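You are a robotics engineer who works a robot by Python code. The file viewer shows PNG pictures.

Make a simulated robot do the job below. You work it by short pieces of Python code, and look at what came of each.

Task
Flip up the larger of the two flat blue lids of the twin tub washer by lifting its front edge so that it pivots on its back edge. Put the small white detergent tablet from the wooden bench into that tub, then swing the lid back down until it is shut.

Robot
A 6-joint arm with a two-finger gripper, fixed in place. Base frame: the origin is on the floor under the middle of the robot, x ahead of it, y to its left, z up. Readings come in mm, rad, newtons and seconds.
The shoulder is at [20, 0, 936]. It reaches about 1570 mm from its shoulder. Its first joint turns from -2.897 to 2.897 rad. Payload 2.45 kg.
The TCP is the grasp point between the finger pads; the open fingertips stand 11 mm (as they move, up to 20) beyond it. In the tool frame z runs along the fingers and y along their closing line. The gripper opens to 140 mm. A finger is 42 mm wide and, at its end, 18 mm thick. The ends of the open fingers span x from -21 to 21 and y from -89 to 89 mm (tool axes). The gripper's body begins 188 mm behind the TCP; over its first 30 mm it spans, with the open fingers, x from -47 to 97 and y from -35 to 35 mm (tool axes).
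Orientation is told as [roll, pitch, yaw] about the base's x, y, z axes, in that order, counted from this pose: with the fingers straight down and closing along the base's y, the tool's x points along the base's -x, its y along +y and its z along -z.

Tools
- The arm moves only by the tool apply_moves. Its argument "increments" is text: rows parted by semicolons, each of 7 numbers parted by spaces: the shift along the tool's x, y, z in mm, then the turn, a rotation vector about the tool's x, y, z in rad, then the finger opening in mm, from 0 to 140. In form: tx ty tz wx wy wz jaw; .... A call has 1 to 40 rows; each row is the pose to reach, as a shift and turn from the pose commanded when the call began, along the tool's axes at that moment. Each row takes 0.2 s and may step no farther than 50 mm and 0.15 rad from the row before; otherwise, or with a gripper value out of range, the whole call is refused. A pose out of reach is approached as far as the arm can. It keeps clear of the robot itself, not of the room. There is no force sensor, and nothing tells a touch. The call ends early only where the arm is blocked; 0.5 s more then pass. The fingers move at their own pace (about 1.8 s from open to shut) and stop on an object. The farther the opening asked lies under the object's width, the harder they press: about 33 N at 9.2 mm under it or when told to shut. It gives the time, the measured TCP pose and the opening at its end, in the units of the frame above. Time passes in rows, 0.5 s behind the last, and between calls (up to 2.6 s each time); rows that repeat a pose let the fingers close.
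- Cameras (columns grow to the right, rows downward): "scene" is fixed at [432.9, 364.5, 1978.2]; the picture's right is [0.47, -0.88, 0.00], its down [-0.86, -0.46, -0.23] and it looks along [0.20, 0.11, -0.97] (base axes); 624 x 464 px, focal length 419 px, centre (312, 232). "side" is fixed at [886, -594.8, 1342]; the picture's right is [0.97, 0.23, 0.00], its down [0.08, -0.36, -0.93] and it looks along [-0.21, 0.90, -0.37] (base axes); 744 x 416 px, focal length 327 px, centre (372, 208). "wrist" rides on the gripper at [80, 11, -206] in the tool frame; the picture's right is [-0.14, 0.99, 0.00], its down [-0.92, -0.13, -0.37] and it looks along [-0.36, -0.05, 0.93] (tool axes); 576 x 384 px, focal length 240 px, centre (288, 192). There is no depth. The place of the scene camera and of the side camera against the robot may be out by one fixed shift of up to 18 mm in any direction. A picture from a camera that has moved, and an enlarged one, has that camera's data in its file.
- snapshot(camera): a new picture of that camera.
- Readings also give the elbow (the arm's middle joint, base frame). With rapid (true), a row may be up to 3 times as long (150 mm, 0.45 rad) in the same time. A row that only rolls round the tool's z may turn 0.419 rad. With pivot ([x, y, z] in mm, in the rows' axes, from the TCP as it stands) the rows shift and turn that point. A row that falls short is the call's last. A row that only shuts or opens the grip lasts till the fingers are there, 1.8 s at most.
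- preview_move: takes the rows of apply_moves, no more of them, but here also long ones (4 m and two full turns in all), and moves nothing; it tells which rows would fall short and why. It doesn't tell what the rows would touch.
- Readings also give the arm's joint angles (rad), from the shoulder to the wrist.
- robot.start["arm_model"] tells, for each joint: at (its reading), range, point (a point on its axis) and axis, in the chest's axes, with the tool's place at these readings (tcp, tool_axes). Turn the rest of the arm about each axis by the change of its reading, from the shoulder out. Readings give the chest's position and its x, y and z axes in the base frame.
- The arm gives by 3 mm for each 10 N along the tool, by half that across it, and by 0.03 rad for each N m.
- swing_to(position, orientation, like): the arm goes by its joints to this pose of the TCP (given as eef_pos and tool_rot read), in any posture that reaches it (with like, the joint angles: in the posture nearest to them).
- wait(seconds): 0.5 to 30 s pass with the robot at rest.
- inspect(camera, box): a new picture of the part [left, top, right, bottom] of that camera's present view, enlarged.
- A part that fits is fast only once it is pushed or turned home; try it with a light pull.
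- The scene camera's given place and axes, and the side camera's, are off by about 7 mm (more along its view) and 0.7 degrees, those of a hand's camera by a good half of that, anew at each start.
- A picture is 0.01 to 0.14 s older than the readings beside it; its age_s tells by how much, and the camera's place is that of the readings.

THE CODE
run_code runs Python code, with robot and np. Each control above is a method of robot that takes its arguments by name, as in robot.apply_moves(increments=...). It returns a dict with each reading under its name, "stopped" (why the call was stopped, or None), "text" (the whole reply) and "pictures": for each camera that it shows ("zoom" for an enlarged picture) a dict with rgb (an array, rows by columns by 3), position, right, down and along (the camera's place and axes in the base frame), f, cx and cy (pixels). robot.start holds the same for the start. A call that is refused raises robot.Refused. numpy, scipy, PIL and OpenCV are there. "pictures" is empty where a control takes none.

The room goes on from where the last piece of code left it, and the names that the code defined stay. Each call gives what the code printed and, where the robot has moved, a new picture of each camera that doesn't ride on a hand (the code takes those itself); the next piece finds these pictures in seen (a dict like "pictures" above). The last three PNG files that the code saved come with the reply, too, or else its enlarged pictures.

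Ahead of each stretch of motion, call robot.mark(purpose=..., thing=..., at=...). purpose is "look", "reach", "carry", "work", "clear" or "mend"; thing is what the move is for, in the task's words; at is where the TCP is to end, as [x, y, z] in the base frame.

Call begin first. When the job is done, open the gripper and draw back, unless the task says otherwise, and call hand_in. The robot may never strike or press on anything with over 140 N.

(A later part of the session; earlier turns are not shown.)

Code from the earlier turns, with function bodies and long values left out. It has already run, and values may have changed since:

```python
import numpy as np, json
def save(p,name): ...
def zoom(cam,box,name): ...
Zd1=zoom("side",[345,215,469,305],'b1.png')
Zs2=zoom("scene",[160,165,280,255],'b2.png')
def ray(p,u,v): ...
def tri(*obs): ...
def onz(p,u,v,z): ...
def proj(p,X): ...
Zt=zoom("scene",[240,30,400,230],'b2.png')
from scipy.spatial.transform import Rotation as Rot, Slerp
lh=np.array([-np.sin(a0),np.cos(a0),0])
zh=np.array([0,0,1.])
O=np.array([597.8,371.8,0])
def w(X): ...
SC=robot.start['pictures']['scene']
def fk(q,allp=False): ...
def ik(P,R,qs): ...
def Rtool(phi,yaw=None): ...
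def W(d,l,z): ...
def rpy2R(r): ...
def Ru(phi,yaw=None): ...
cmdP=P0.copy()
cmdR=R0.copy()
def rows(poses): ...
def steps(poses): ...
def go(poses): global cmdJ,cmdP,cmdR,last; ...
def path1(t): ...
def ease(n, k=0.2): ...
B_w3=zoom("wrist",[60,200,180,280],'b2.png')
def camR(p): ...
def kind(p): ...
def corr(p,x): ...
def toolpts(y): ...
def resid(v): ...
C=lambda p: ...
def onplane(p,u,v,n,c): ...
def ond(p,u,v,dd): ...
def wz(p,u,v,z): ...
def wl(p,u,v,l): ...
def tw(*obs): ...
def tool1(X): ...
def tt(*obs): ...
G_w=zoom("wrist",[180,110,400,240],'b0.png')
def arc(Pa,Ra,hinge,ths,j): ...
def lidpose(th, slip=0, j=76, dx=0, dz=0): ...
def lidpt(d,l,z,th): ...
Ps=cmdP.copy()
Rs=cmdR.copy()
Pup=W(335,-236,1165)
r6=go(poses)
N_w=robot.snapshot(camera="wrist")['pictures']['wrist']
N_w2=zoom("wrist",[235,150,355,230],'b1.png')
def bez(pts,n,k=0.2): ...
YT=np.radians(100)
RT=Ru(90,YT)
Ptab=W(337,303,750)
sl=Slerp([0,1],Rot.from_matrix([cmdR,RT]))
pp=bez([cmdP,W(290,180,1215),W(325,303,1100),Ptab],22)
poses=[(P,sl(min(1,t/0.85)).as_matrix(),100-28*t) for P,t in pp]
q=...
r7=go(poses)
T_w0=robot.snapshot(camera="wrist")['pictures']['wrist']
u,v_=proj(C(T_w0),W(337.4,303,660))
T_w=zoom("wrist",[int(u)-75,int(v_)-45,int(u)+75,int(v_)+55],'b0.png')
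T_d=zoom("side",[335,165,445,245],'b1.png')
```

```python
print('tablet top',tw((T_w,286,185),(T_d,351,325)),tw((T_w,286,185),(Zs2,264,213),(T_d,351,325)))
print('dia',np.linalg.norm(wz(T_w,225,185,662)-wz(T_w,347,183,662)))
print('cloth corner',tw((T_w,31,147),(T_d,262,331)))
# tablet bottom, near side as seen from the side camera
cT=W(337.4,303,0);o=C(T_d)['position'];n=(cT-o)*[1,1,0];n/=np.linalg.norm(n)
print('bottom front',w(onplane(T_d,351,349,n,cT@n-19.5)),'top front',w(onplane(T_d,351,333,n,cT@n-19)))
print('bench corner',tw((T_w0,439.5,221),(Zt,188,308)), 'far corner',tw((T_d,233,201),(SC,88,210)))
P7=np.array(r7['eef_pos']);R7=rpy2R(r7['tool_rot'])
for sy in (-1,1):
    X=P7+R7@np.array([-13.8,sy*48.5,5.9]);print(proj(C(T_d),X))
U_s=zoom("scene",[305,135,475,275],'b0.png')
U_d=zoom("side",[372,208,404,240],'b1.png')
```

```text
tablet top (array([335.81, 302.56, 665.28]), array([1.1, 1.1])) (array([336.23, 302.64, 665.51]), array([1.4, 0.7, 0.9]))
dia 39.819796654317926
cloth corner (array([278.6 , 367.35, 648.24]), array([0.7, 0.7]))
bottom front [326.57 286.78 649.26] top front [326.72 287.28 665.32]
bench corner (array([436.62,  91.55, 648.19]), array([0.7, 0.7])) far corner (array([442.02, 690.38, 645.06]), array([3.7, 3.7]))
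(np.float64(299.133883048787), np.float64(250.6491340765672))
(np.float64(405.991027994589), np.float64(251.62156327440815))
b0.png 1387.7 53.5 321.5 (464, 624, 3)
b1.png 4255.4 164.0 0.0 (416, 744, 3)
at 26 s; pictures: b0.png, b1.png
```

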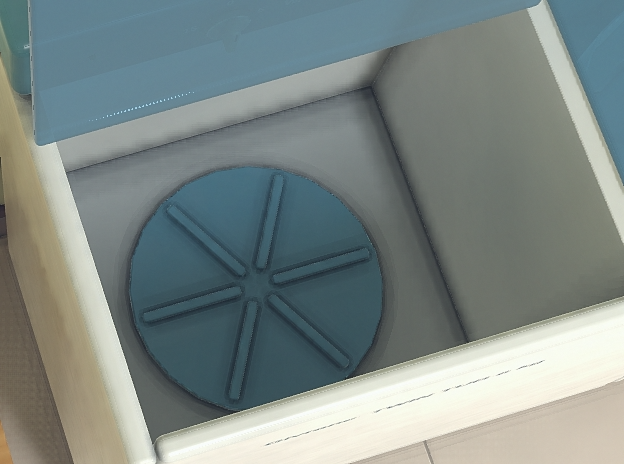

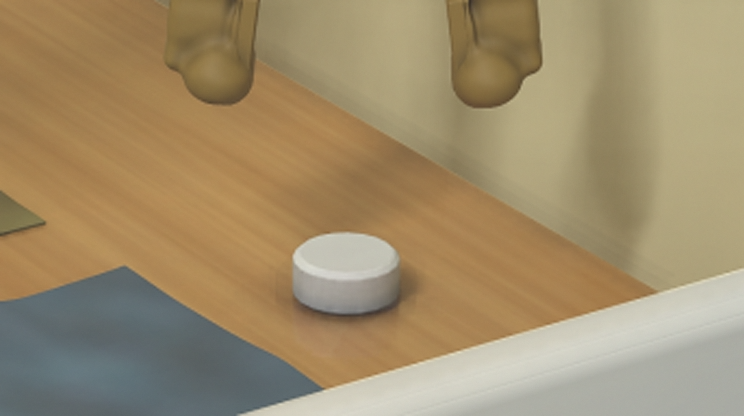

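```python
Pt=W(335.5,302.3,671.8)
Ps=cmdP.copy()
poses=[(Ps+(Pt-Ps)*t,RT,72-10*t) for t in ease(6,0.35)]
poses+=[(Pt,RT,32)]
r8=go(poses)
V_w=zoom("wrist",[215,130,365,230],'b0.png')
V_d=zoom("side",[362,205,412,245],'b1.png')
```

```text
time: 29.0
eef_pos: [623.3, 824.5, 671.0]
tool_rot: [-0.001, -0.001, -1.399]
finger_gap: 38.0
joint angles: [-0.939, 0.911, 0.0, 1.4, 0.002, 0.831, 2.335]
elbow: [365.0, 470.4, 1329.0]
joints allow a turn about the tool's z of: [0.524, -5.236]
chest position: [0.7, 0.3, 936.3]
chest axes: [[1.0, -0.0002, -0.0001], [0.0002, 1.0, -0.0002], [0.0001, 0.0002, 1.0]]
stopped None w [337.08 303.25 671.  ] err(tool) [1.69 0.75 0.8 ] roterr deg [ 0.06 -0.06  0.16]
b0.png 922.4 280.3 238.1 (384, 576, 3)
b1.png 3404.3 216.0 31.2 (416, 744, 3)
at 29 s; pictures: scene, side, b0.png, b1.png
```

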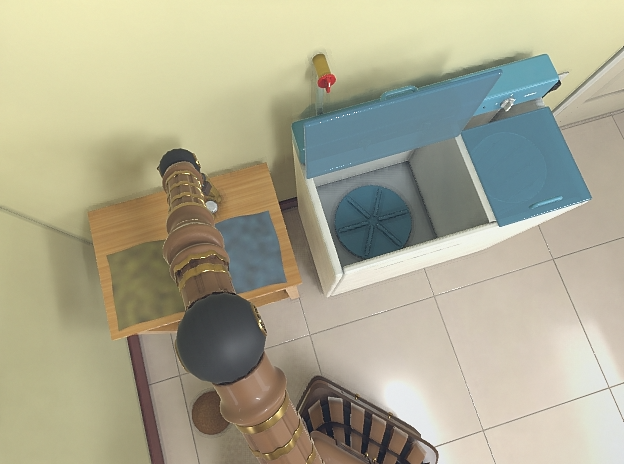

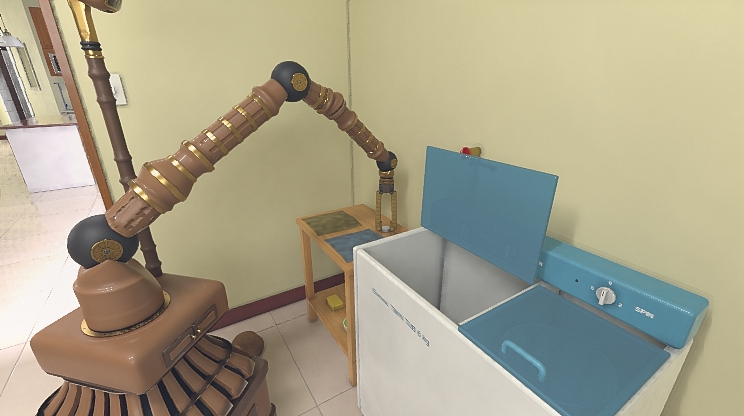

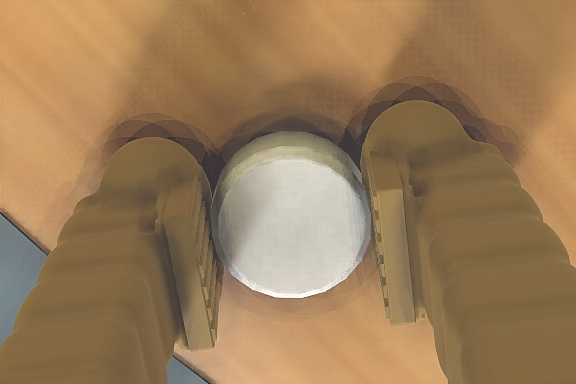

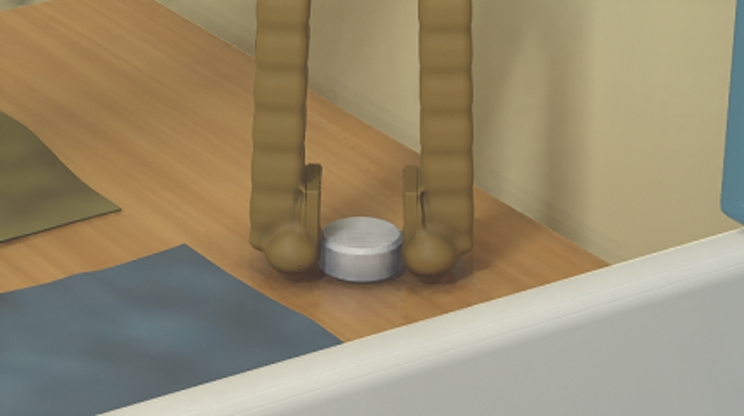

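```python
for z in (385,):
    print('centre',wz(U_s,257,285,z),[wz(U_s,*uv,z) for uv in [(278,176),(367,254),(346,363),(234,398),(145,317),(171,207)]])
    print('floor corner',wz(U_s,371,88,z),wz(U_s,467,340,z))
print('rim right',wz(U_s,530,10,802),wz(U_s,620,230,802),'front',wz(U_s,400,358,802),'left',wz(U_s,100,290,802))
boxes={'lid':([288,-480,803],[340,-3,1115]),'front':([-8,-800,0],[17,-3,803]),'left':([-8,-27,0],[430,-3,803]),
       'mid':([-8,-800,0],[430,-458,816]),'console':([310,-800,803],[430,-3,895]),'wall':([460,-2000,0],[900,2000,2500]),
       'bench':([30,90,0],[445,690,649]),'tap':([392,-112,1065],[465,-66,1115])}
def clear(P,R,q,j=40):
    pts=fk(q,True)[2];sp=[]
    for zz in np.linspace(-180,8,8):
        for sy in (-1,1): sp.append(('finger',P+R@np.array([0,sy*(35+(j/2+12-35)*(zz+180)/188),zz]),25 if zz>0 else 18))
    sp+=[('body',P+R@np.array([0,0,-205]),52),('body',P+R@np.array([0,0,-260]),48),('cam',P+R@np.array([84,12,-218]),26),('wrist',pts[5],60)]
    for t in np.linspace(0.15,1,14): sp.append(('fore',pts[5]+(pts[3]-pts[5])*t,62))
    for t in np.linspace(0.15,0.75,8): sp.append(('fore2',pts[5]+(pts[4]-pts[5])*t,60))
    best=(1e9,)
    for n,c,r in sp:
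        x=w(c)
        for bn,(lo,hi) in boxes.items():
            dd=np.linalg.norm(np.maximum(0,np.maximum(np.array(lo)-x,x-np.array(hi))))-r
            if dd<best[0]: best=(round(float(dd)),n,bn)
    return best
YB=np.radians(70);RB=Ru(90,YB)
Pin=W(140,-153,500)
sl=Slerp([0,1],Rot.from_matrix([cmdR,RB]))
pp=bez([cmdP,W(335,302,900),W(130,250,980),W(115,-170,1050),W(115,-160,950),W(120,-153,750),Pin],28,0.18)
poses=[(P,sl(np.clip((t-0.08)/0.6,0,1)).as_matrix(),32) for P,t in pp]
q=np.array(r8['joint angles'])
for P,R,j in poses:
    q,c=ik(P,R,q);print(w(P),q,clear(P,R,q))
q,c=ik(W(147,-153,410),RB,q);print(clear(W(147,-153,410),RB,q))
print(steps(poses).max(0));print(robot.preview_move(increments=rows(poses))['text'])
```

```text
centre [ 199.23 -246.37  385.  ] [array([ 319.55, -313.47,  385.  ]), array([ 197.9 , -382.83,  385.  ]), array([  81.34, -315.29,  385.  ]), array([  79.55, -178.05,  385.  ]), array([ 200.06, -108.92,  385.  ]), array([ 319.14, -179.07,  385.  ])]
floor corner [ 393.77 -458.08  385.  ] [  66.73 -459.35  385.  ]
rim right [ 286.47 -470.26  802.  ] [  69.92 -470.15  802.  ] front [  17.81 -247.29  802.  ] left [147.9 -20.3 802. ]
[335.45 302.28 676.35] [-0.94  0.91  0.    1.4  -0.    0.83  2.33] (-6, 'finger', 'bench')
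[334.91 302.12 690.01] [-0.94  0.89  0.    1.4  -0.    0.85  2.33] (8, 'finger', 'bench')
[332.62 301.3  712.65] [-0.94  0.87  0.    1.4  -0.    0.87  2.33] (31, 'finger', 'bench')
[326.56 298.58 743.81] [-0.94  0.84  0.    1.41 -0.    0.9   2.33] (50, 'cam', 'wall')
[314.27 291.39 782.21] [-0.93  0.79  0.    1.43 -0.    0.92  2.35] (60, 'cam', 'wall')
[295.87 277.23 821.73] [-0.92  0.73  0.    1.47 -0.    0.94  2.38] (77, 'cam', 'wall')
[274.59 256.27 856.52] [-0.9   0.68  0.    1.51 -0.    0.96  2.4 ] (96, 'cam', 'wall')
[252.39 229.16 886.11] [-0.87  0.62  0.    1.55 -0.    0.97  2.41] (116, 'cam', 'wall')
[230.64 197.   910.55] [-0.84  0.58  0.    1.59 -0.    0.98  2.41] (136, 'cam', 'wall')
[210.11 160.89 930.04] [-0.8   0.53  0.    1.62 -0.    0.98  2.41] (126, 'finger', 'lid')
[191.2  121.74 944.7 ] [-0.76  0.5   0.    1.65 -0.    0.99  2.41] (101, 'finger', 'lid')
[174.09  80.27 954.32] [-0.71  0.47  0.    1.68 -0.    0.99  2.39] (86, 'finger', 'lid')
[158.91  37.15 958.27] [-0.65  0.46  0.    1.7  -0.    0.98  2.38] (86, 'finger', 'lid')
[145.86  -6.69 955.18] [-0.6   0.45  0.    1.71 -0.    0.97  2.36] (68, 'cam', 'lid')
[135.29 -49.5  942.78] [-0.55  0.46  0.    1.73 -0.    0.95  2.35] (62, 'cam', 'lid')
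[127.83 -87.62 918.67] [-0.5   0.48  0.    1.74 -0.    0.92  2.34] (58, 'cam', 'lid')
[ 123.81 -116.4   883.37] [-0.47  0.51  0.    1.76 -0.    0.87  2.34] (58, 'cam', 'lid')
[ 122.57 -134.6   841.35] [-0.45  0.56  0.    1.78 -0.    0.81  2.36] (58, 'cam', 'lid')
[ 123.05 -144.84  796.64] [-0.43  0.6   0.    1.79 -0.    0.75  2.35] (58, 'cam', 'lid')
[ 124.51 -150.13  751.06] [-0.43  0.65  0.    1.8  -0.    0.69  2.35] (56, 'cam', 'lid')
[ 126.57 -152.53  705.26] [-0.43  0.7   0.    1.81 -0.    0.63  2.35] (54, 'cam', 'lid')
[ 129.03 -153.34  659.42] [-0.43  0.75  0.    1.81 -0.    0.58  2.35] (52, 'cam', 'lid')
[ 131.82 -153.4   613.58] [-0.43  0.81  0.    1.81 -0.    0.53  2.35] (49, 'cam', 'lid')
[ 134.56 -153.21  572.68] [-0.43  0.86  0.    1.8  -0.    0.48  2.35] (47, 'cam', 'lid')
[ 136.85 -153.07  540.88] [-0.43  0.9   0.    1.79 -0.    0.45  2.35] (57, 'cam', 'lid')
[ 138.57 -153.02  518.16] [-0.43  0.93  0.    1.78 -0.    0.43  2.35] (67, 'wrist', 'front')
[ 139.64 -153.    504.54] [-0.43  0.95  0.    1.78 -0.    0.42  2.35] (65, 'fore2', 'front')
[ 140. -153.  500.] [-0.43  0.95  0.    1.77 -0.    0.42  2.35] (62, 'fore', 'front')
(28, 'fore', 'front')
[45.92  0.04]
every row is in reach
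at 29 s; pictures: scene, side
```

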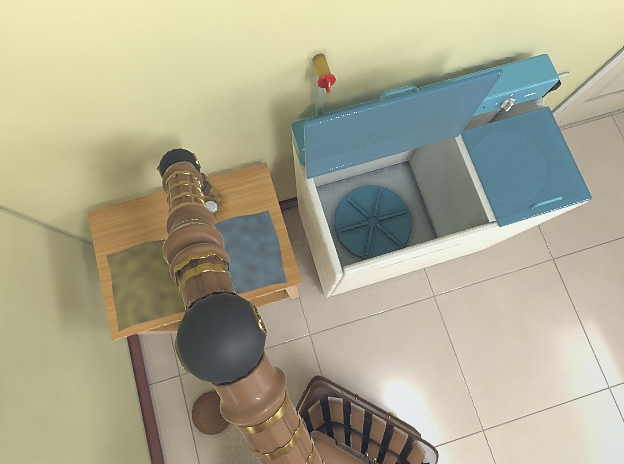

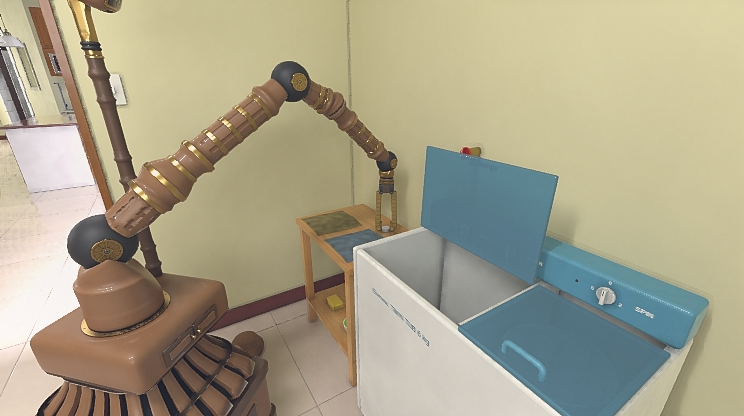

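```python
robot.mark(purpose="carry",thing="white detergent tablet into the wash tub",at=[float(v) for v in W(147,-153,420)])
r9=go(poses)
X_w=robot.snapshot(camera="wrist")['pictures']['wrist'];save(X_w,'b0.png')
X_w2=zoom("wrist",[200,70,500,270],'b1.png')
X_d=zoom("side",[330,100,570,340],'b2.png')
```

```text
time: 34.9
eef_pos: [805.7, 362.0, 499.5]
tool_rot: [0.0, -0.004, -1.915]
finger_gap: 38.0
joint angles: [-0.433, 0.953, 0.0, 1.772, -0.007, 0.419, 2.354]
elbow: [565.1, 250.9, 1303.3]
joints allow a turn about the tool's z of: [0.524, -5.236]
chest position: [0.7, 0.2, 936.3]
chest axes: [[1.0, -0.0002, -0.0001], [0.0002, 1.0, -0.0001], [0.0001, 0.0001, 1.0]]
stopped None w [ 140.61 -153.45  499.5 ] err(tool) [0.37 0.67 0.5 ] roterr deg [-0.   -0.23 -0.28]
b1.png 461.2 169.0 234.2 (384, 576, 3)
b2.png 567.4 236.8 187.2 (416, 744, 3)
at 35 s; pictures: scene, side, b0.png, b1.png, b2.png
```

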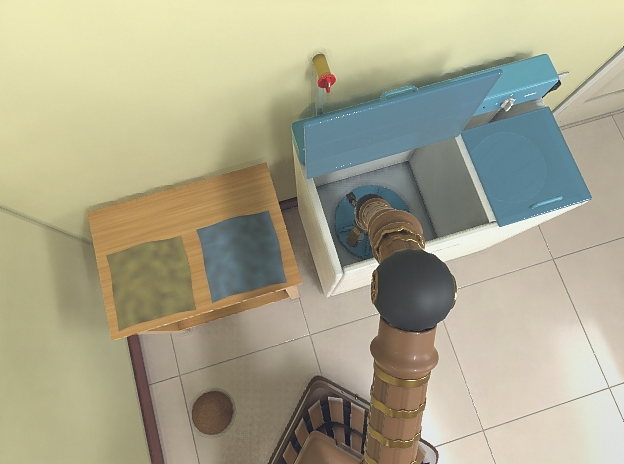

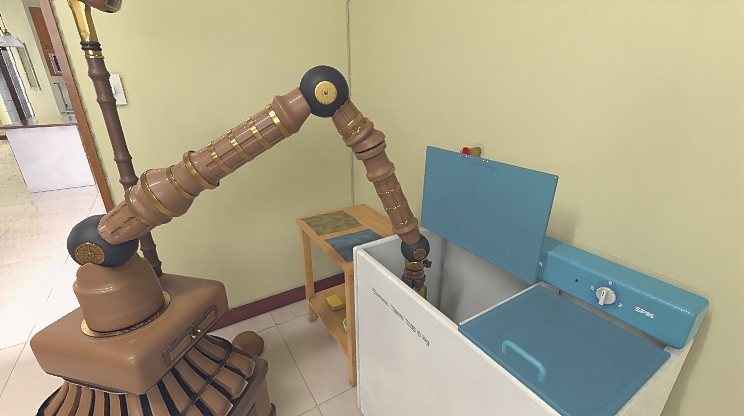

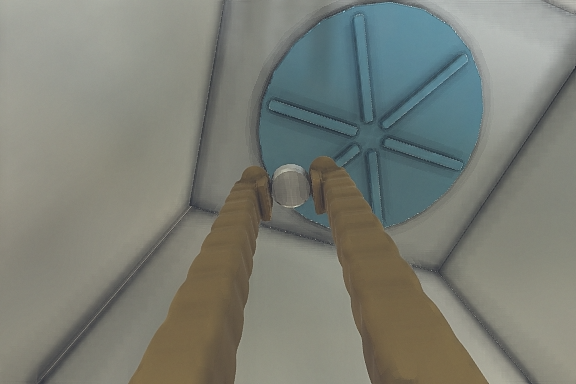

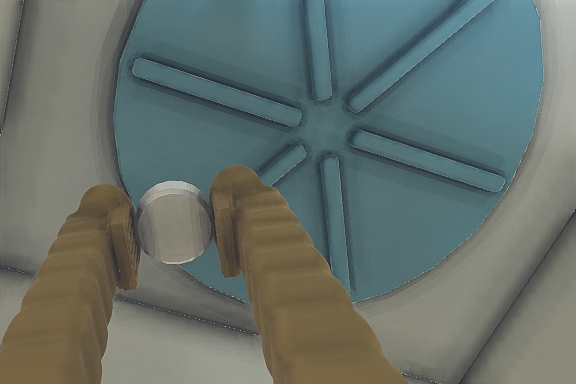

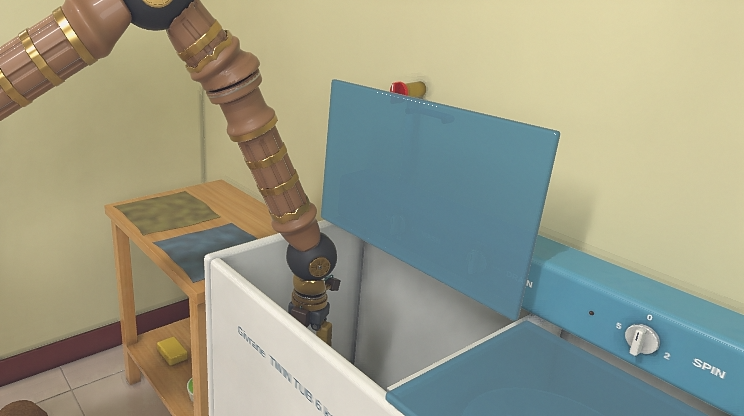

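```python
print('rib L outer',tw((X_w2,136,67),(U_s,145,317)))
print('rib L inner',tw((X_w2,298,118),(U_s,239,292)))
print('rib R inner',tw((X_w2,355,137),(U_s,276,279)))
print('rib R outer',tw((X_w2,501,184),(U_s,367,254)))
print('rib BL outer',tw((X_w,359,17),(U_s,171,207)))
print('rib BR outer',tw((X_w,465,58),(U_s,278,176)))
for z in (380,385,390,395,400):
    print(z,'floor corners',wz(X_w,191,206,z),wz(X_w,439,272,z),wz(X_w,222,20,z))
# disc rim: circle fit at trial heights in both cameras
rimW=[(259,125),(264,90),(290,45),(330,13),(377,2),(420,10),(455,35),(476,70),(483,105),(476,155),(452,195),(420,218),(390,227)]
rimS=[(131,283),(143,232),(190,182),(250,167),(300,175),(350,208),(378,260),(383,300),(366,355),(160,372),(200,402)]
def circ(P):
    P=np.array(P)[:,:2];A=np.c_[2*P,np.ones(len(P))];s=np.linalg.lstsq(A,(P**2).sum(1),rcond=None)[0];return s[:2],np.sqrt(s[2]+s[:2]@s[:2])
for z in (380,385,390,395,400,405):
    print(z,circ([wz(X_w,*uv,z) for uv in rimW]),circ([wz(U_s,*uv,z) for uv in rimS]))
Y1=zoom("wrist",[345,115,485,208],'b0.png')
Y2=zoom("wrist",[245,80,365,160],'b1.png')
```

```text
rib L outer (array([ 198.32, -108.3 ,  392.08]), array([0.5, 0.5]))
rib L inner (array([ 198.77, -224.74,  376.39]), array([0.6, 0.6]))
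rib R inner (array([ 199.89, -270.04,  376.36]), array([2.6, 2.6]))
rib R outer (array([ 199.44, -385.45,  376.14]), array([0.3, 0.3]))
rib BL outer (array([ 330.56, -185.74,  338.59]), array([2.4, 2.4]))
rib BR outer (array([ 319.98, -316.16,  375.27]), array([2.2, 2.2]))
380 floor corners [ 26.03 -33.33 380.  ] [  27.33 -449.64  380.  ] [267.46 -31.24 380.  ]
385 floor corners [ 28.96 -34.75 385.  ] [  30.24 -444.61  385.  ] [266.65 -32.69 385.  ]
390 floor corners [ 31.89 -36.17 390.  ] [  33.15 -439.58  390.  ] [265.85 -34.14 390.  ]
395 floor corners [ 34.83 -37.58 395.  ] [  36.06 -434.55  395.  ] [265.04 -35.59 395.  ]
400 floor corners [ 37.76 -39.   400.  ] [  38.98 -429.52  400.  ] [264.24 -37.03 400.  ]
380 (array([ 194.24, -243.8 ]), np.float64(148.88696197234074)) (array([ 196.75, -245.25]), np.float64(150.2043564195703))
385 (array([ 194.57, -241.96]), np.float64(146.58181316214726)) (array([ 195.74, -244.11]), np.float64(149.7278816804868))
390 (array([ 194.9 , -240.12]), np.float64(144.27666435195354)) (array([ 194.72, -242.98]), np.float64(149.25140694140327))
395 (array([ 195.23, -238.28]), np.float64(141.97151554176017)) (array([ 193.7 , -241.84]), np.float64(148.7749322023199))
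400 (array([ 195.55, -236.43]), np.float64(139.66636673156705)) (array([ 192.69, -240.71]), np.float64(148.29845746323656))
405 (array([ 195.88, -234.59]), np.float64(137.3612179213737)) (array([ 191.67, -239.57]), np.float64(147.8219827241529))
b0.png 988.3 -234.5 317.5 (384, 576, 3)
b1.png 1153.0 206.4 537.6 (384, 576, 3)
at 35 s; pictures: b0.png, b1.png
```

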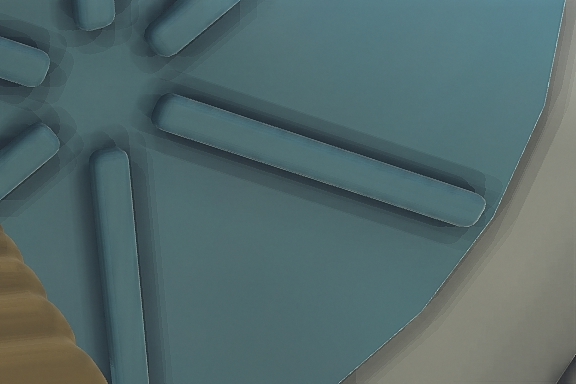

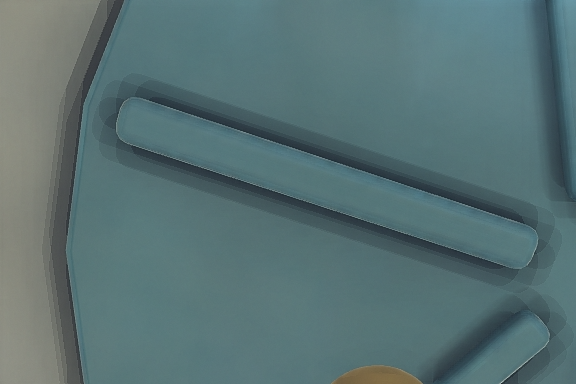

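```python
Qt=Rot.from_rotvec(lh*np.radians(2.5)).as_matrix()
RB2=Qt@RB
Pd=W(146,-157,402.5)
Ps=cmdP.copy();sl=Slerp([0,1],Rot.from_matrix([cmdR,RB2]))
poses=[(Ps+(Pd-Ps)*t,sl(t).as_matrix(),32) for t in ease(8,0.4)]
q=np.array(r9['joint angles'])
for P,R,j in poses:
    q,c=ik(P,R,q);print(w(P),q,clear(P,R,q))
assert clear(P,R,q)[0]>25
robot.mark(purpose="carry",thing="white detergent tablet onto the wash tub's floor",at=[float(v) for v in Pd])
r10=go(poses)
Z_w=robot.snapshot(camera="wrist")['pictures']['wrist'];save(Z_w,'b0.png')
Z_w2=zoom("wrist",[215,130,365,230],'b1.png')
```

```text
[ 140.19 -153.13  496.83] [-0.43  0.96  0.    1.77 -0.    0.42  2.35] (60, 'fore', 'front')
[ 140.78 -153.52  487.34] [-0.43  0.97  0.    1.76 -0.    0.41  2.36] (55, 'fore', 'front')
[ 141.75 -154.17  471.51] [-0.43  0.99  0.    1.75 -0.01  0.41  2.36] (49, 'fore', 'front')
[ 143.   -155.    451.25] [-0.43  1.02  0.    1.73 -0.02  0.41  2.37] (44, 'fore', 'front')
[ 144.25 -155.83  430.99] [-0.43  1.05  0.    1.71 -0.03  0.41  2.38] (40, 'fore', 'front')
[ 145.22 -156.48  415.16] [-0.44  1.07  0.    1.7  -0.03  0.41  2.39] (37, 'fore', 'front')
[ 145.81 -156.87  405.67] [-0.44  1.08  0.    1.69 -0.04  0.41  2.39] (36, 'fore', 'front')
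[ 146.  -157.   402.5] [-0.44  1.09  0.    1.69 -0.04  0.41  2.39] (35, 'fore', 'front')
time: 36.8
eef_pos: [812.0, 364.5, 402.9]
tool_rot: [-0.018, -0.034, -1.921]
finger_gap: 38.0
joint angles: [-0.436, 1.087, 0.0, 1.686, -0.031, 0.405, 2.386]
elbow: [601.8, 269.9, 1220.7]
joints allow a turn about the tool's z of: [0.524, -5.411]
chest position: [0.7, 0.2, 936.3]
chest axes: [[1.0, -0.0002, -0.0001], [0.0002, 1.0, -0.0001], [0.0001, 0.0001, 1.0]]
stopped None w [ 146.85 -156.11  402.9 ] err(tool) [ 1.13 -0.45 -0.44] roterr deg [-0.03  0.32  0.08]
b1.png 922.4 280.3 238.1 (384, 576, 3)
at 37 s; pictures: scene, side, b0.png, b1.png
```

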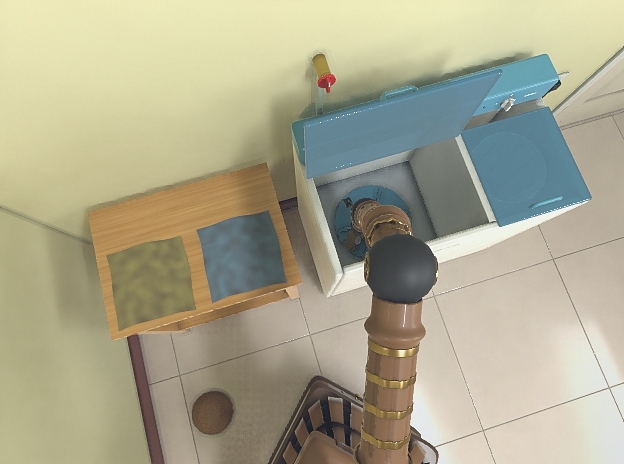

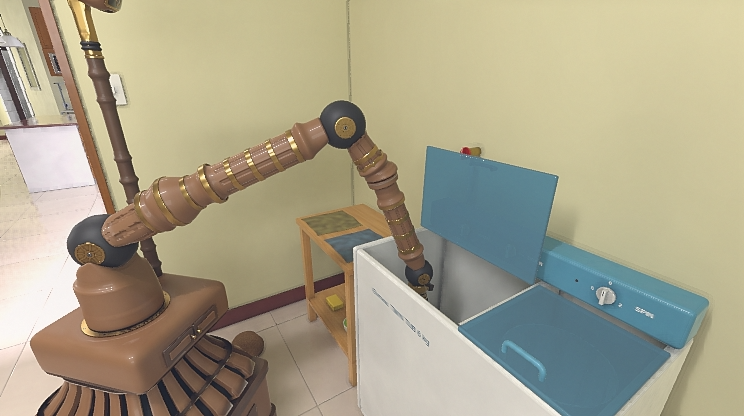

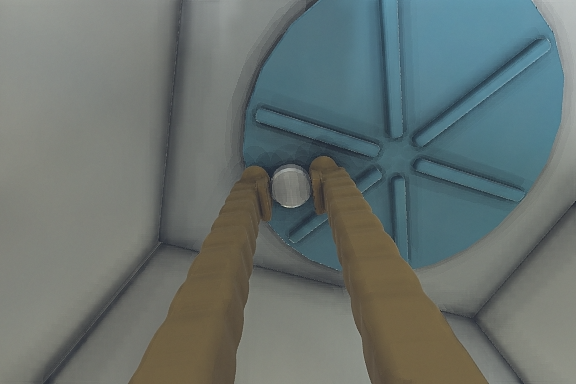

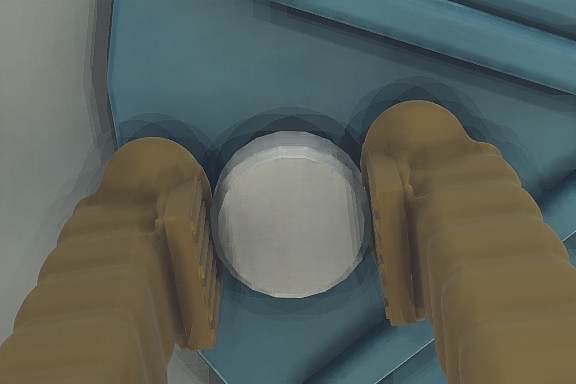

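```python
print(tw((X_w,462,166),(Z_w,522,197)),tw((X_w,466,58),(Z_w,548,43)),tw((X_w,385,142),(Z_w,419,165)))
rimZ=[(244,150),(246,108),(258,72),(280,38),(307,11),(533,1),(552,35),(562,70),(561,125),(545,170),(500,222),(460,251),(418,267),(335,266),(300,252)]
for z in (365,370,375,380,385):
    print(z,circ([wz(X_w,*uv,z) for uv in rimW]),circ([wz(Z_w,*uv,z) for uv in rimZ]))
```

```text
(array([ 199.92, -380.82,  383.67]), array([0.1, 0.1])) (array([ 315.6 , -311.4 ,  384.87]), array([0.6, 0.6])) (array([ 199.29, -263.6 ,  388.13]), array([1., 1.]))
365 (array([ 193.25, -249.33]), np.float64(155.8024084029209)) (array([ 199.02, -250.75]), np.float64(153.12519544459627))
370 (array([ 193.58, -247.49]), np.float64(153.4972595927277)) (array([ 199.67, -248.23]), np.float64(149.90856059684884))
375 (array([ 193.91, -245.65]), np.float64(151.19211078253397)) (array([ 200.33, -245.72]), np.float64(146.69192574910127))
380 (array([ 194.24, -243.8 ]), np.float64(148.88696197234074)) (array([ 200.98, -243.2 ]), np.float64(143.47529090135384))
385 (array([ 194.57, -241.96]), np.float64(146.58181316214726)) (array([ 201.64, -240.68]), np.float64(140.25865605360624))
at 37 s; pictures: none, as the robot has not moved
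```

```python
oL,dL=ray(C(N_w2),148,214);oR,dR=ray(C(N_w2),451,172)
s=np.linalg.lstsq(np.column_stack([dL,-dR]),80.3*lh,rcond=None)[0];print('feet',w(oL+s[0]*dL),w(oR+s[1]*dR))
Pc=W(29.5,-241.5,840.3)
Pgr,Rgr,_=lidpose(91);print('regrip',w(Pgr))
Pov,Rov,_=lidpose(91,dx=9,dz=-52);print('over',w(Pov))
Pd2=Pd-7.5*zh
boxes['lid']=([288,-480,803],[308,-3,1114]);boxes['handle']=([305,-288,1080],[340,-195,1093])
sl=Slerp([0,1],Rot.from_matrix([RB2,Rov]))
pp=bez([Pd2,W(128,-157,750),W(100,-170,1000),W(110,-230,1260),W(330,-241,1270),Pov],28,0.18)
up=[(P,sl(np.clip((t-0.45)/0.5,0,1)).as_matrix(),54+(118-54)*np.clip((t-0.45)/0.4,0,1)) for P,t in pp]
q=np.array(r10['joint angles'])
for P,R,j in up:
    q,c=ik(P,R,q);print(w(P),q,clear(P,R,q,j))
down=[(Pd-4*zh,RB2,32),(Pd2,RB2,32),(Pd2,RB2,54)]
print(steps(down+up).max(0));print(robot.preview_move(increments=rows(down+up))['text'])
```

```text
feet [ 311.09 -200.42 1086.01] [ 311.36 -280.72 1085.93]
regrip [ 332.15 -241.5  1075.11]
over [ 334.75 -241.5  1127.82]
[ 145.78 -157.    399.25] [-0.44  1.09  0.    1.69 -0.04  0.41  2.39] (35, 'fore', 'front')
[ 145.12 -157.01  411.99] [-0.44  1.08  0.    1.69 -0.04  0.41  2.39] (37, 'fore', 'front')
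[ 143.99 -157.07  433.24] [-0.43  1.05  0.    1.71 -0.04  0.43  2.39] (44, 'fore', 'front')
[ 142.35 -157.22  462.97] [-0.43  1.01  0.    1.72 -0.03  0.45  2.38] (53, 'fore', 'front')
[ 140.16 -157.57  501.2 ] [-0.43  0.96  0.    1.74 -0.03  0.48  2.38] (70, 'finger', 'left')
[ 137.65 -158.21  544.  ] [-0.43  0.91  0.    1.76 -0.03  0.52  2.38] (49, 'cam', 'lid')
[ 135.14 -159.13  586.8 ] [-0.43  0.85  0.    1.77 -0.03  0.56  2.37] (36, 'cam', 'lid')
[ 132.73 -160.38  629.6 ] [-0.43  0.8   0.    1.77 -0.03  0.61  2.37] (39, 'cam', 'lid')
[ 130.5  -162.    672.39] [-0.42  0.75  0.    1.77 -0.03  0.66  2.36] (41, 'cam', 'lid')
[ 128.57 -164.    715.19] [-0.42  0.71  0.    1.76 -0.02  0.71  2.36] (43, 'cam', 'lid')
[ 127.09 -166.43  757.97] [-0.42  0.66  0.    1.75 -0.02  0.77  2.35] (44, 'cam', 'lid')
[ 126.22 -169.3   800.75] [-0.41  0.62  0.    1.73 -0.02  0.82  2.35] (45, 'cam', 'lid')
[ 126.15 -172.65  843.5 ] [-0.41  0.59  0.    1.71 -0.02  0.88  2.35] (46, 'cam', 'lid')
[ 127.11 -176.49  886.2 ] [-0.4   0.55  0.    1.69 -0.01  0.93  2.37] (47, 'cam', 'lid')
[ 129.39 -180.86  928.8 ] [-0.4   0.52  0.    1.65  0.    0.98  2.4 ] (54, 'cam', 'lid')
[ 133.34 -185.76  971.22] [-0.39  0.49  0.    1.61  0.01  1.04  2.43] (78, 'cam', 'lid')
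[ 139.41 -191.24 1013.3 ] [-0.39  0.47  0.    1.57  0.02  1.09  2.46] (109, 'finger', 'lid')
[ 148.23 -197.32 1054.82] [-0.38  0.46  0.    1.51  0.02  1.15  2.49] (101, 'finger', 'lid')
[ 160.64 -204.01 1095.3 ] [-0.38  0.46  0.    1.43  0.03  1.21  2.52] (90, 'finger', 'lid')
[ 177.86 -211.34 1133.85] [-0.38  0.47  0.    1.35  0.03  1.28  2.56] (75, 'finger', 'lid')
[ 201.61 -219.25 1168.55] [-0.38  0.49  0.    1.24  0.04  1.34  2.6 ] (65, 'finger', 'lid')
[ 234.04 -227.46 1195.03] [-0.38  0.54  0.    1.11  0.04  1.41  2.65] (62, 'finger', 'lid')
[ 274.72 -234.92 1203.81] [-0.39  0.61  0.    0.98  0.04  1.46  2.69] (57, 'finger', 'lid')
[ 308.96 -239.29 1188.75] [-0.4   0.66  0.    0.91  0.04  1.46  2.74] (42, 'finger', 'lid')
[ 326.4  -240.89 1164.93] [-0.4   0.69  0.    0.9   0.05  1.44  2.76] (22, 'finger', 'lid')
[ 332.85 -241.36 1144.72] [-0.4   0.7   0.    0.92  0.05  1.41  2.76] (9, 'finger', 'lid')
[ 334.52 -241.48 1132.07] [-0.4   0.7   0.    0.94  0.05  1.39  2.76] (4, 'finger', 'lid')
[ 334.75 -241.5  1127.82] [-0.4   0.7   0.    0.94  0.05  1.38  2.76] (3, 'finger', 'lid')
[42.88  0.04]
every row is in reach
at 37 s; pictures: scene, side
```

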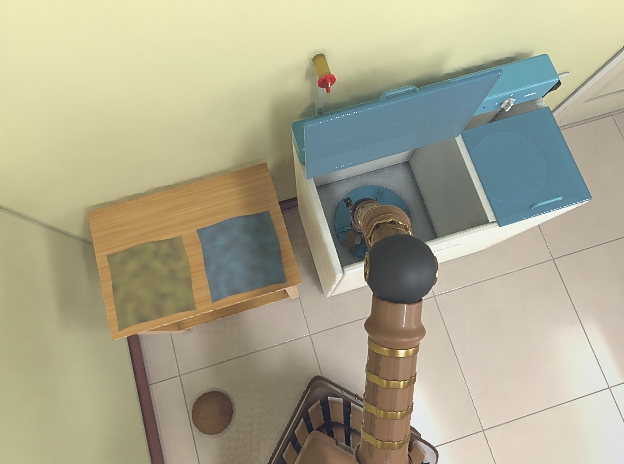

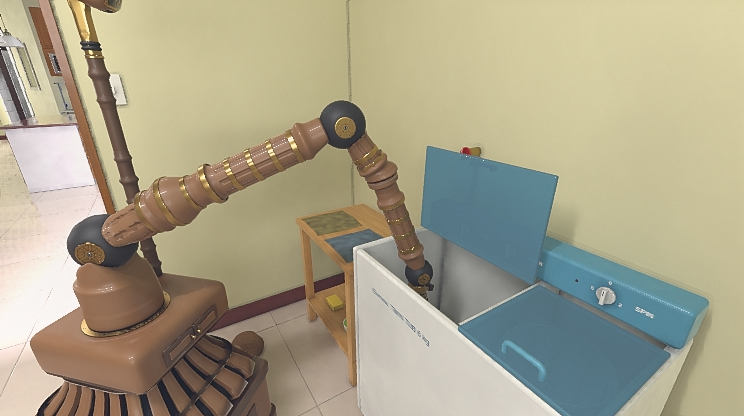

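```python
r11=go(down)
Z_w3=zoom("wrist",[215,130,365,230],'b0.png')
```

```text
time: 38.0
eef_pos: [812.8, 363.9, 395.5]
tool_rot: [-0.018, -0.034, -1.921]
finger_gap: 54.0
joint angles: [-0.436, 1.098, 0.0, 1.681, -0.031, 0.401, 2.386]
elbow: [606.1, 273.6, 1212.8]
joints allow a turn about the tool's z of: [0.524, -5.411]
chest position: [0.7, 0.2, 936.3]
chest axes: [[1.0, -0.0002, -0.0001], [0.0002, 1.0, -0.0001], [0.0001, 0.0001, 1.0]]
stopped None w [ 146.99 -157.1   395.5 ] err(tool) [ 0.83  0.5  -0.54] roterr deg [-0.03  0.32  0.08]
b0.png 922.4 280.3 238.1 (384, 576, 3)
at 38 s; pictures: scene, side, b0.png
```

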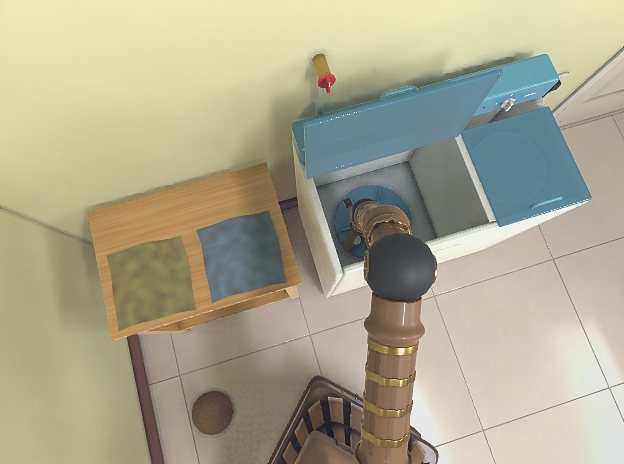

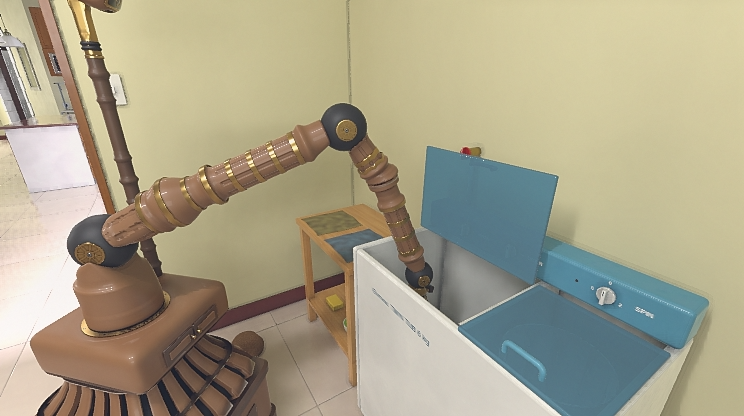

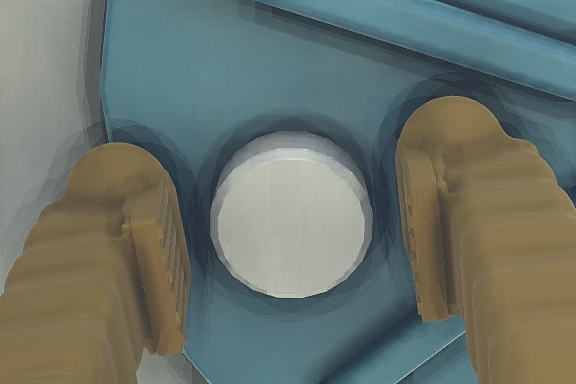

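```python
Pov,Rov,_=lidpose(91,dx=16,dz=-52)
sl=Slerp([0,1],Rot.from_matrix([RB2,Rov]))
pp=bez([Pd2,W(122,-157,750),W(95,-170,1000),W(110,-230,1260),W(335,-241,1270),Pov],28,0.18)
up=[(P,sl(np.clip((t-0.45)/0.5,0,1)).as_matrix(),54+(118-54)*np.clip((t-0.45)/0.4,0,1)) for P,t in pp]
q=np.array(r11['joint angles']);cl=[]
for P,R,j in up:
    q,c=ik(P,R,q);cl.append(clear(P,R,q,j)[0])
print(cl,steps(up).max(0))
robot.mark(purpose="clear",thing="tablet, left in the wash tub",at=[float(v) for v in up[12][0]])
robot.mark(purpose="reach",thing="handle of the larger blue lid",at=[float(v) for v in Pgr])
r12=go(up)
Q_w=zoom("wrist",[235,150,355,230],'b0.png')
Q_s=zoom("scene",[300,70,430,270],'b1.png')
Q_d=zoom("side",[415,110,575,200],'b2.png')
```

```text
[35, 37, 43, 52, 70, 50, 39, 42, 44, 46, 48, 49, 49, 50, 57, 82, 110, 102, 89, 74, 64, 61, 57, 43, 26, 15, 11, 10] [43.14  0.04]
time: 43.9
eef_pos: [1010.9, 440.2, 1128.1]
tool_rot: [0.0, 0.122, -2.354]
finger_gap: 117.2
joint angles: [-0.405, 0.717, 0.0, 0.915, 0.045, 1.395, 2.756]
elbow: [473.1, 194.1, 1430.6]
joints allow a turn about the tool's z of: [0.175, -5.76]
chest position: [0.7, 0.2, 936.3]
chest axes: [[1.0, -0.0002, -0.0001], [0.0002, 1.0, -0.0001], [0.0001, 0.0001, 1.0]]
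stopped None w [ 341.32 -242.55 1128.1 ] err(tool) [-0.44  1.05  0.53] roterr deg [ 0.04 -0.01 -0.32]
b0.png 1153.0 254.4 201.6 (384, 576, 3)
b1.png 971.4 189.0 375.8 (464, 624, 3)
b2.png 1513.0 -196.5 453.0 (416, 744, 3)
at 44 s; pictures: scene, side, b0.png, b1.png, b2.png
```

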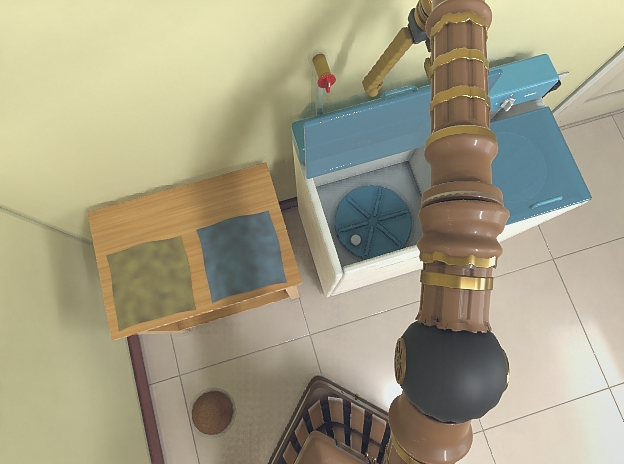

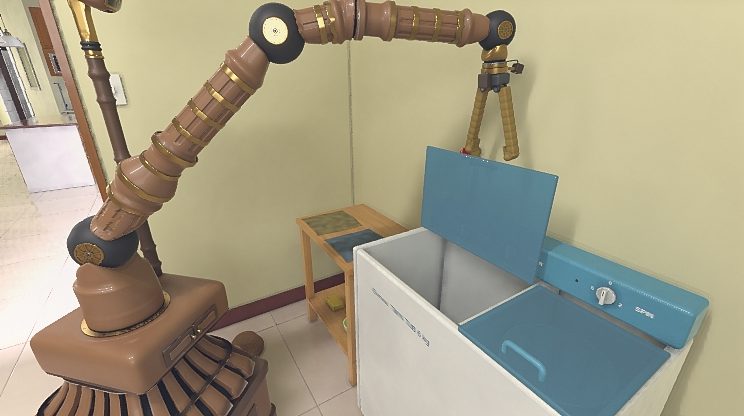

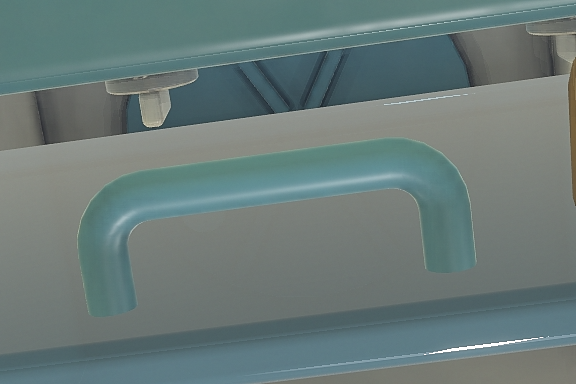

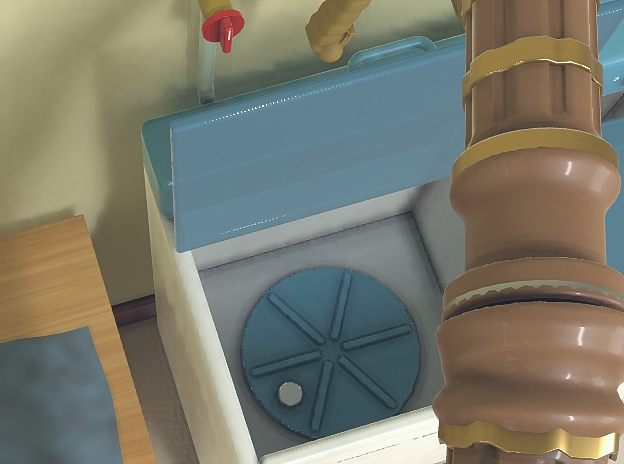

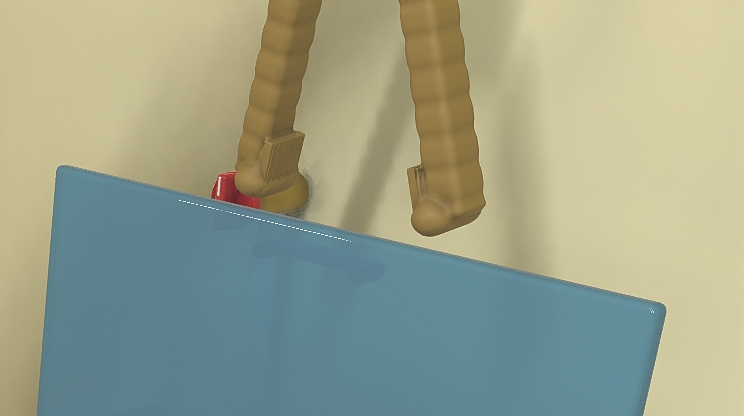

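```python
def feet(p,a,b):
    oL,dL=ray(C(p),*a);oR,dR=ray(C(p),*b)
    s=np.linalg.lstsq(np.column_stack([dL,-dR]),80.3*lh,rcond=None)[0];return (oL+s[0]*dL+oR+s[1]*dR)/2
def intool(p,X):
    # express in the tool frame through the camera's own axes (free of reading noise)
    Rc=camR(p);v=Rc.T@(X-p['position'])
    Rct=np.column_stack([[-0.1382,0.9904,0.],[-0.9204,-0.129,-0.369],[-0.3657,-0.0496,0.9295]])
    return np.array([80,11,-206])+Rct@v
F=feet(Q_w,(112,304),(451,261));print('now',w(F),intool(Q_w,F))
Fg=feet(G_w,(185,323),(415,292));print('first grip',w(Fg),intool(G_w,Fg))
P12=np.array(r12['eef_pos']);R12=rpy2R(r12['tool_rot'])
print(R12.T@(F-P12), Rov.T@(F-Pov))
for sy,uv in ((-1,(253,180)),(1,(428,219))):
    X=P12+R12@np.array([-13.8,sy*71.5,2]);print(proj(C(Q_d),X),uv)
X=P12+R12@np.array([-13.8,-71.5,2]);print(proj(C(Q_s),X),(330,51))
print('left sphere',tw((Q_d,253,180),(Q_s,330,51)),w(X))
```

```text
now [ 309.92 -239.97 1083.74] [-38.96  -2.9   40.11]
first grip [  21.07 -240.81  815.97] [-24.28  -1.35 -11.52]
[-36.55  -2.76  40.21] [-37.01  -1.53  40.72]
(np.float64(251.16895260228904), np.float64(182.1081786027798)) (253, 180)
(np.float64(430.32073442792796), np.float64(220.50698178666408)) (428, 219)
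(np.float64(330.54934999591546), np.float64(51.166896762243766)) (330, 51)
left sphere (array([ 328.09, -171.09, 1125.29]), array([0.9, 0.9])) [ 327.46 -171.13 1124.44]
at 44 s; pictures: none, as the robot has not moved
```

```python
Pgr2=cmdP+cmdR@np.array([-13.5,-1.0,53])
print(w(Pgr2))
pp=bez([cmdP,cmdP+cmdR@np.array([-5,-1,36]),Pgr2],6,0.35)
poses=[(P,Rov,118-4*t) for P,t in pp]
r13=go(poses)
Q2_w=zoom("wrist",[180,110,400,240],'b0.png')
```

```text
[ 334.75 -240.5  1074.43]
time: 45.8
eef_pos: [1005.6, 436.8, 1074.4]
tool_rot: [0.0, 0.122, -2.354]
finger_gap: 113.8
joint angles: [-0.405, 0.707, 0.0, 1.031, 0.047, 1.288, 2.749]
elbow: [472.3, 194.7, 1433.9]
joints allow a turn about the tool's z of: [0.175, -5.76]
chest position: [0.7, 0.2, 936.3]
chest axes: [[1.0, -0.0002, -0.0001], [0.0002, 1.0, -0.0001], [0.0001, 0.0001, 1.0]]
stopped None w [ 335.16 -241.23 1074.4 ] err(tool) [0.41 0.73 0.08] roterr deg [ 0.04 -0.01 -0.32]
b0.png 628.9 282.8 236.5 (384, 576, 3)
at 46 s; pictures: scene, side, b0.png
```

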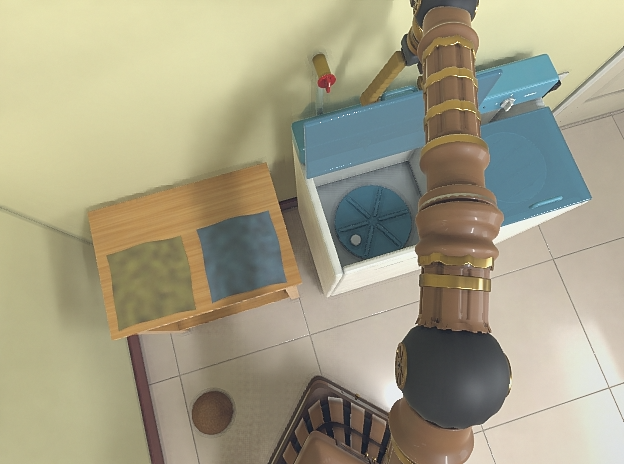

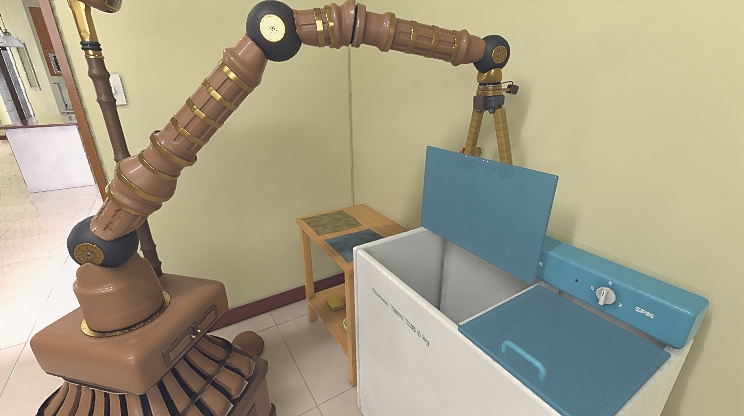

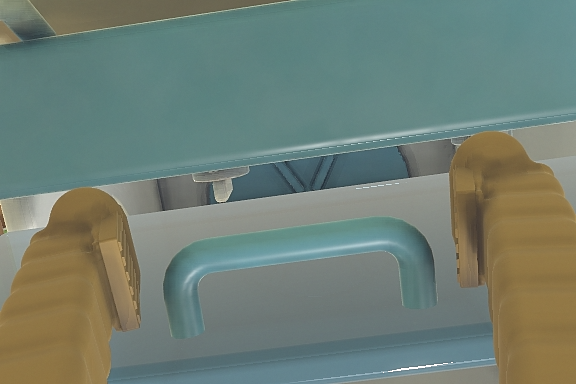

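```python
F=feet(Q2_w,(187,330),(420,301));ft=intool(Q2_w,F);print(w(F),ft)
dx=float(np.clip(ft[0]+24.0,-3,0));print(dx)
Pgr3=cmdP+cmdR@np.array([dx,0,0])
r14=go([(Pgr3,Rov,108),(Pgr3,Rov,76)])
Q3_w=zoom("wrist",[180,110,400,240],'b0.png')
```

```text
[ 308.41 -239.63 1085.68] [-25.81  -0.37 -14.63]
-1.814944450226747
time: 47.0
eef_pos: [1003.6, 436.3, 1075.5]
tool_rot: [0.0, 0.122, -2.353]
finger_gap: 96.0
joint angles: [-0.403, 0.703, 0.0, 1.037, 0.047, 1.288, 2.749]
elbow: [470.0, 190.3, 1439.2]
joints allow a turn about the tool's z of: [0.175, -5.76]
chest position: [0.7, 0.2, 936.3]
chest axes: [[1.0, -0.0002, -0.0001], [0.0002, 1.0, 0.0], [0.0001, 0.0, 1.0]]
stopped None w [ 333.39 -240.17 1075.5 ] err(tool) [ 0.6  -0.33 -1.23] roterr deg [ 0.05 -0.01 -0.38]
b0.png 628.9 282.8 236.5 (384, 576, 3)
at 47 s; pictures: scene, side, b0.png
```

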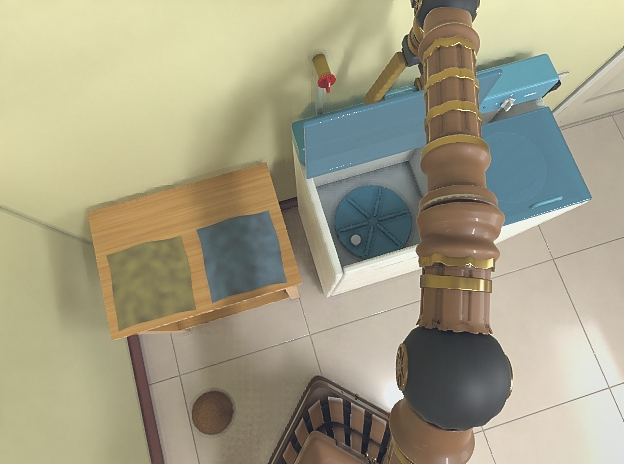

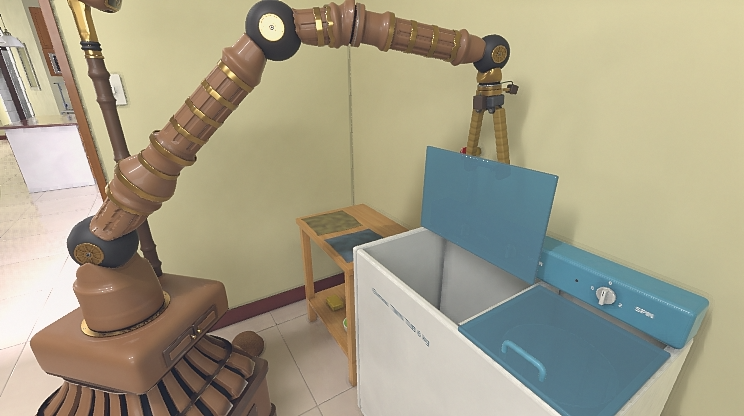

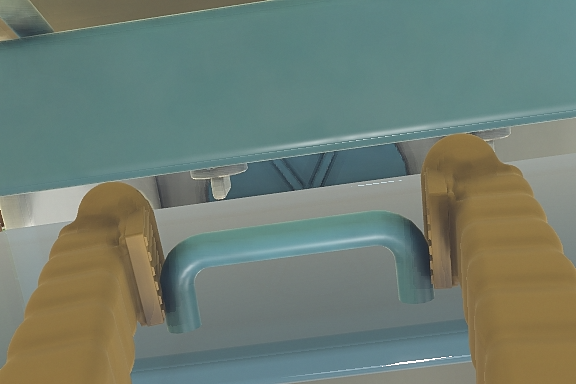

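```python
Pc=W(30.3,-242.2,841.0)
off=cmdP-lidpose(91)[0];print(w(O+off))
n=34
t=(np.arange(n)+0.5)/n;vv=np.minimum(1,np.minimum(t/0.15,(1-t)/0.3));e=np.cumsum(vv);e/=e[-1]
poses=[]
for s_ in e:
    th=91*(1-s_)-0.15*s_
    P,R,j=lidpose(th);poses.append((P+off*(1-s_),R,76))
print(steps(poses).max(0),w(poses[-1][0]));pv=robot.preview_move(increments=rows(poses))['text'];print(pv)
assert 'every row' in pv
robot.mark(purpose="work",thing="larger blue lid, swing it down shut",at=[float(v) for v in poses[-1][0]])
r15=go(poses)
E_w=zoom("wrist",[180,110,400,240],'b0.png')
E_d=zoom("side",[340,228,464,298],'b1.png')
E_d2=zoom("side",[440,250,600,340],'b2.png')
```

```text
[ 0.12  1.7  -0.1 ]
[16.17  0.06] [  30.22 -242.2   840.3 ]
every row is in reach
time: 53.9
eef_pos: [786.3, 217.3, 841.4]
tool_rot: [3.126, 1.439, 0.76]
finger_gap: 93.9
joint angles: [0.007, 0.869, 0.0, 2.407, 2.34, 1.796, -0.099]
elbow: [586.8, -6.6, 1353.4]
joints allow a turn about the tool's z of: [2.967, -2.793]
chest position: [0.6, 0.0, 936.3]
chest axes: [[1.0, -0.0001, 0.0], [0.0001, 1.0, 0.0002], [0.0, -0.0002, 1.0]]
stopped None w [  24.89 -242.45  841.4 ] err(tool) [ 1.84  0.25 -5.12] roterr deg [-0.35 -0.6  -0.17]
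b0.png 628.9 282.8 236.5 (384, 576, 3)
b1.png 1945.3 193.7 -118.9 (416, 744, 3)
b2.png 1513.0 -312.1 -194.1 (416, 744, 3)
at 54 s; pictures: scene, side, b0.png, b1.png, b2.png
```

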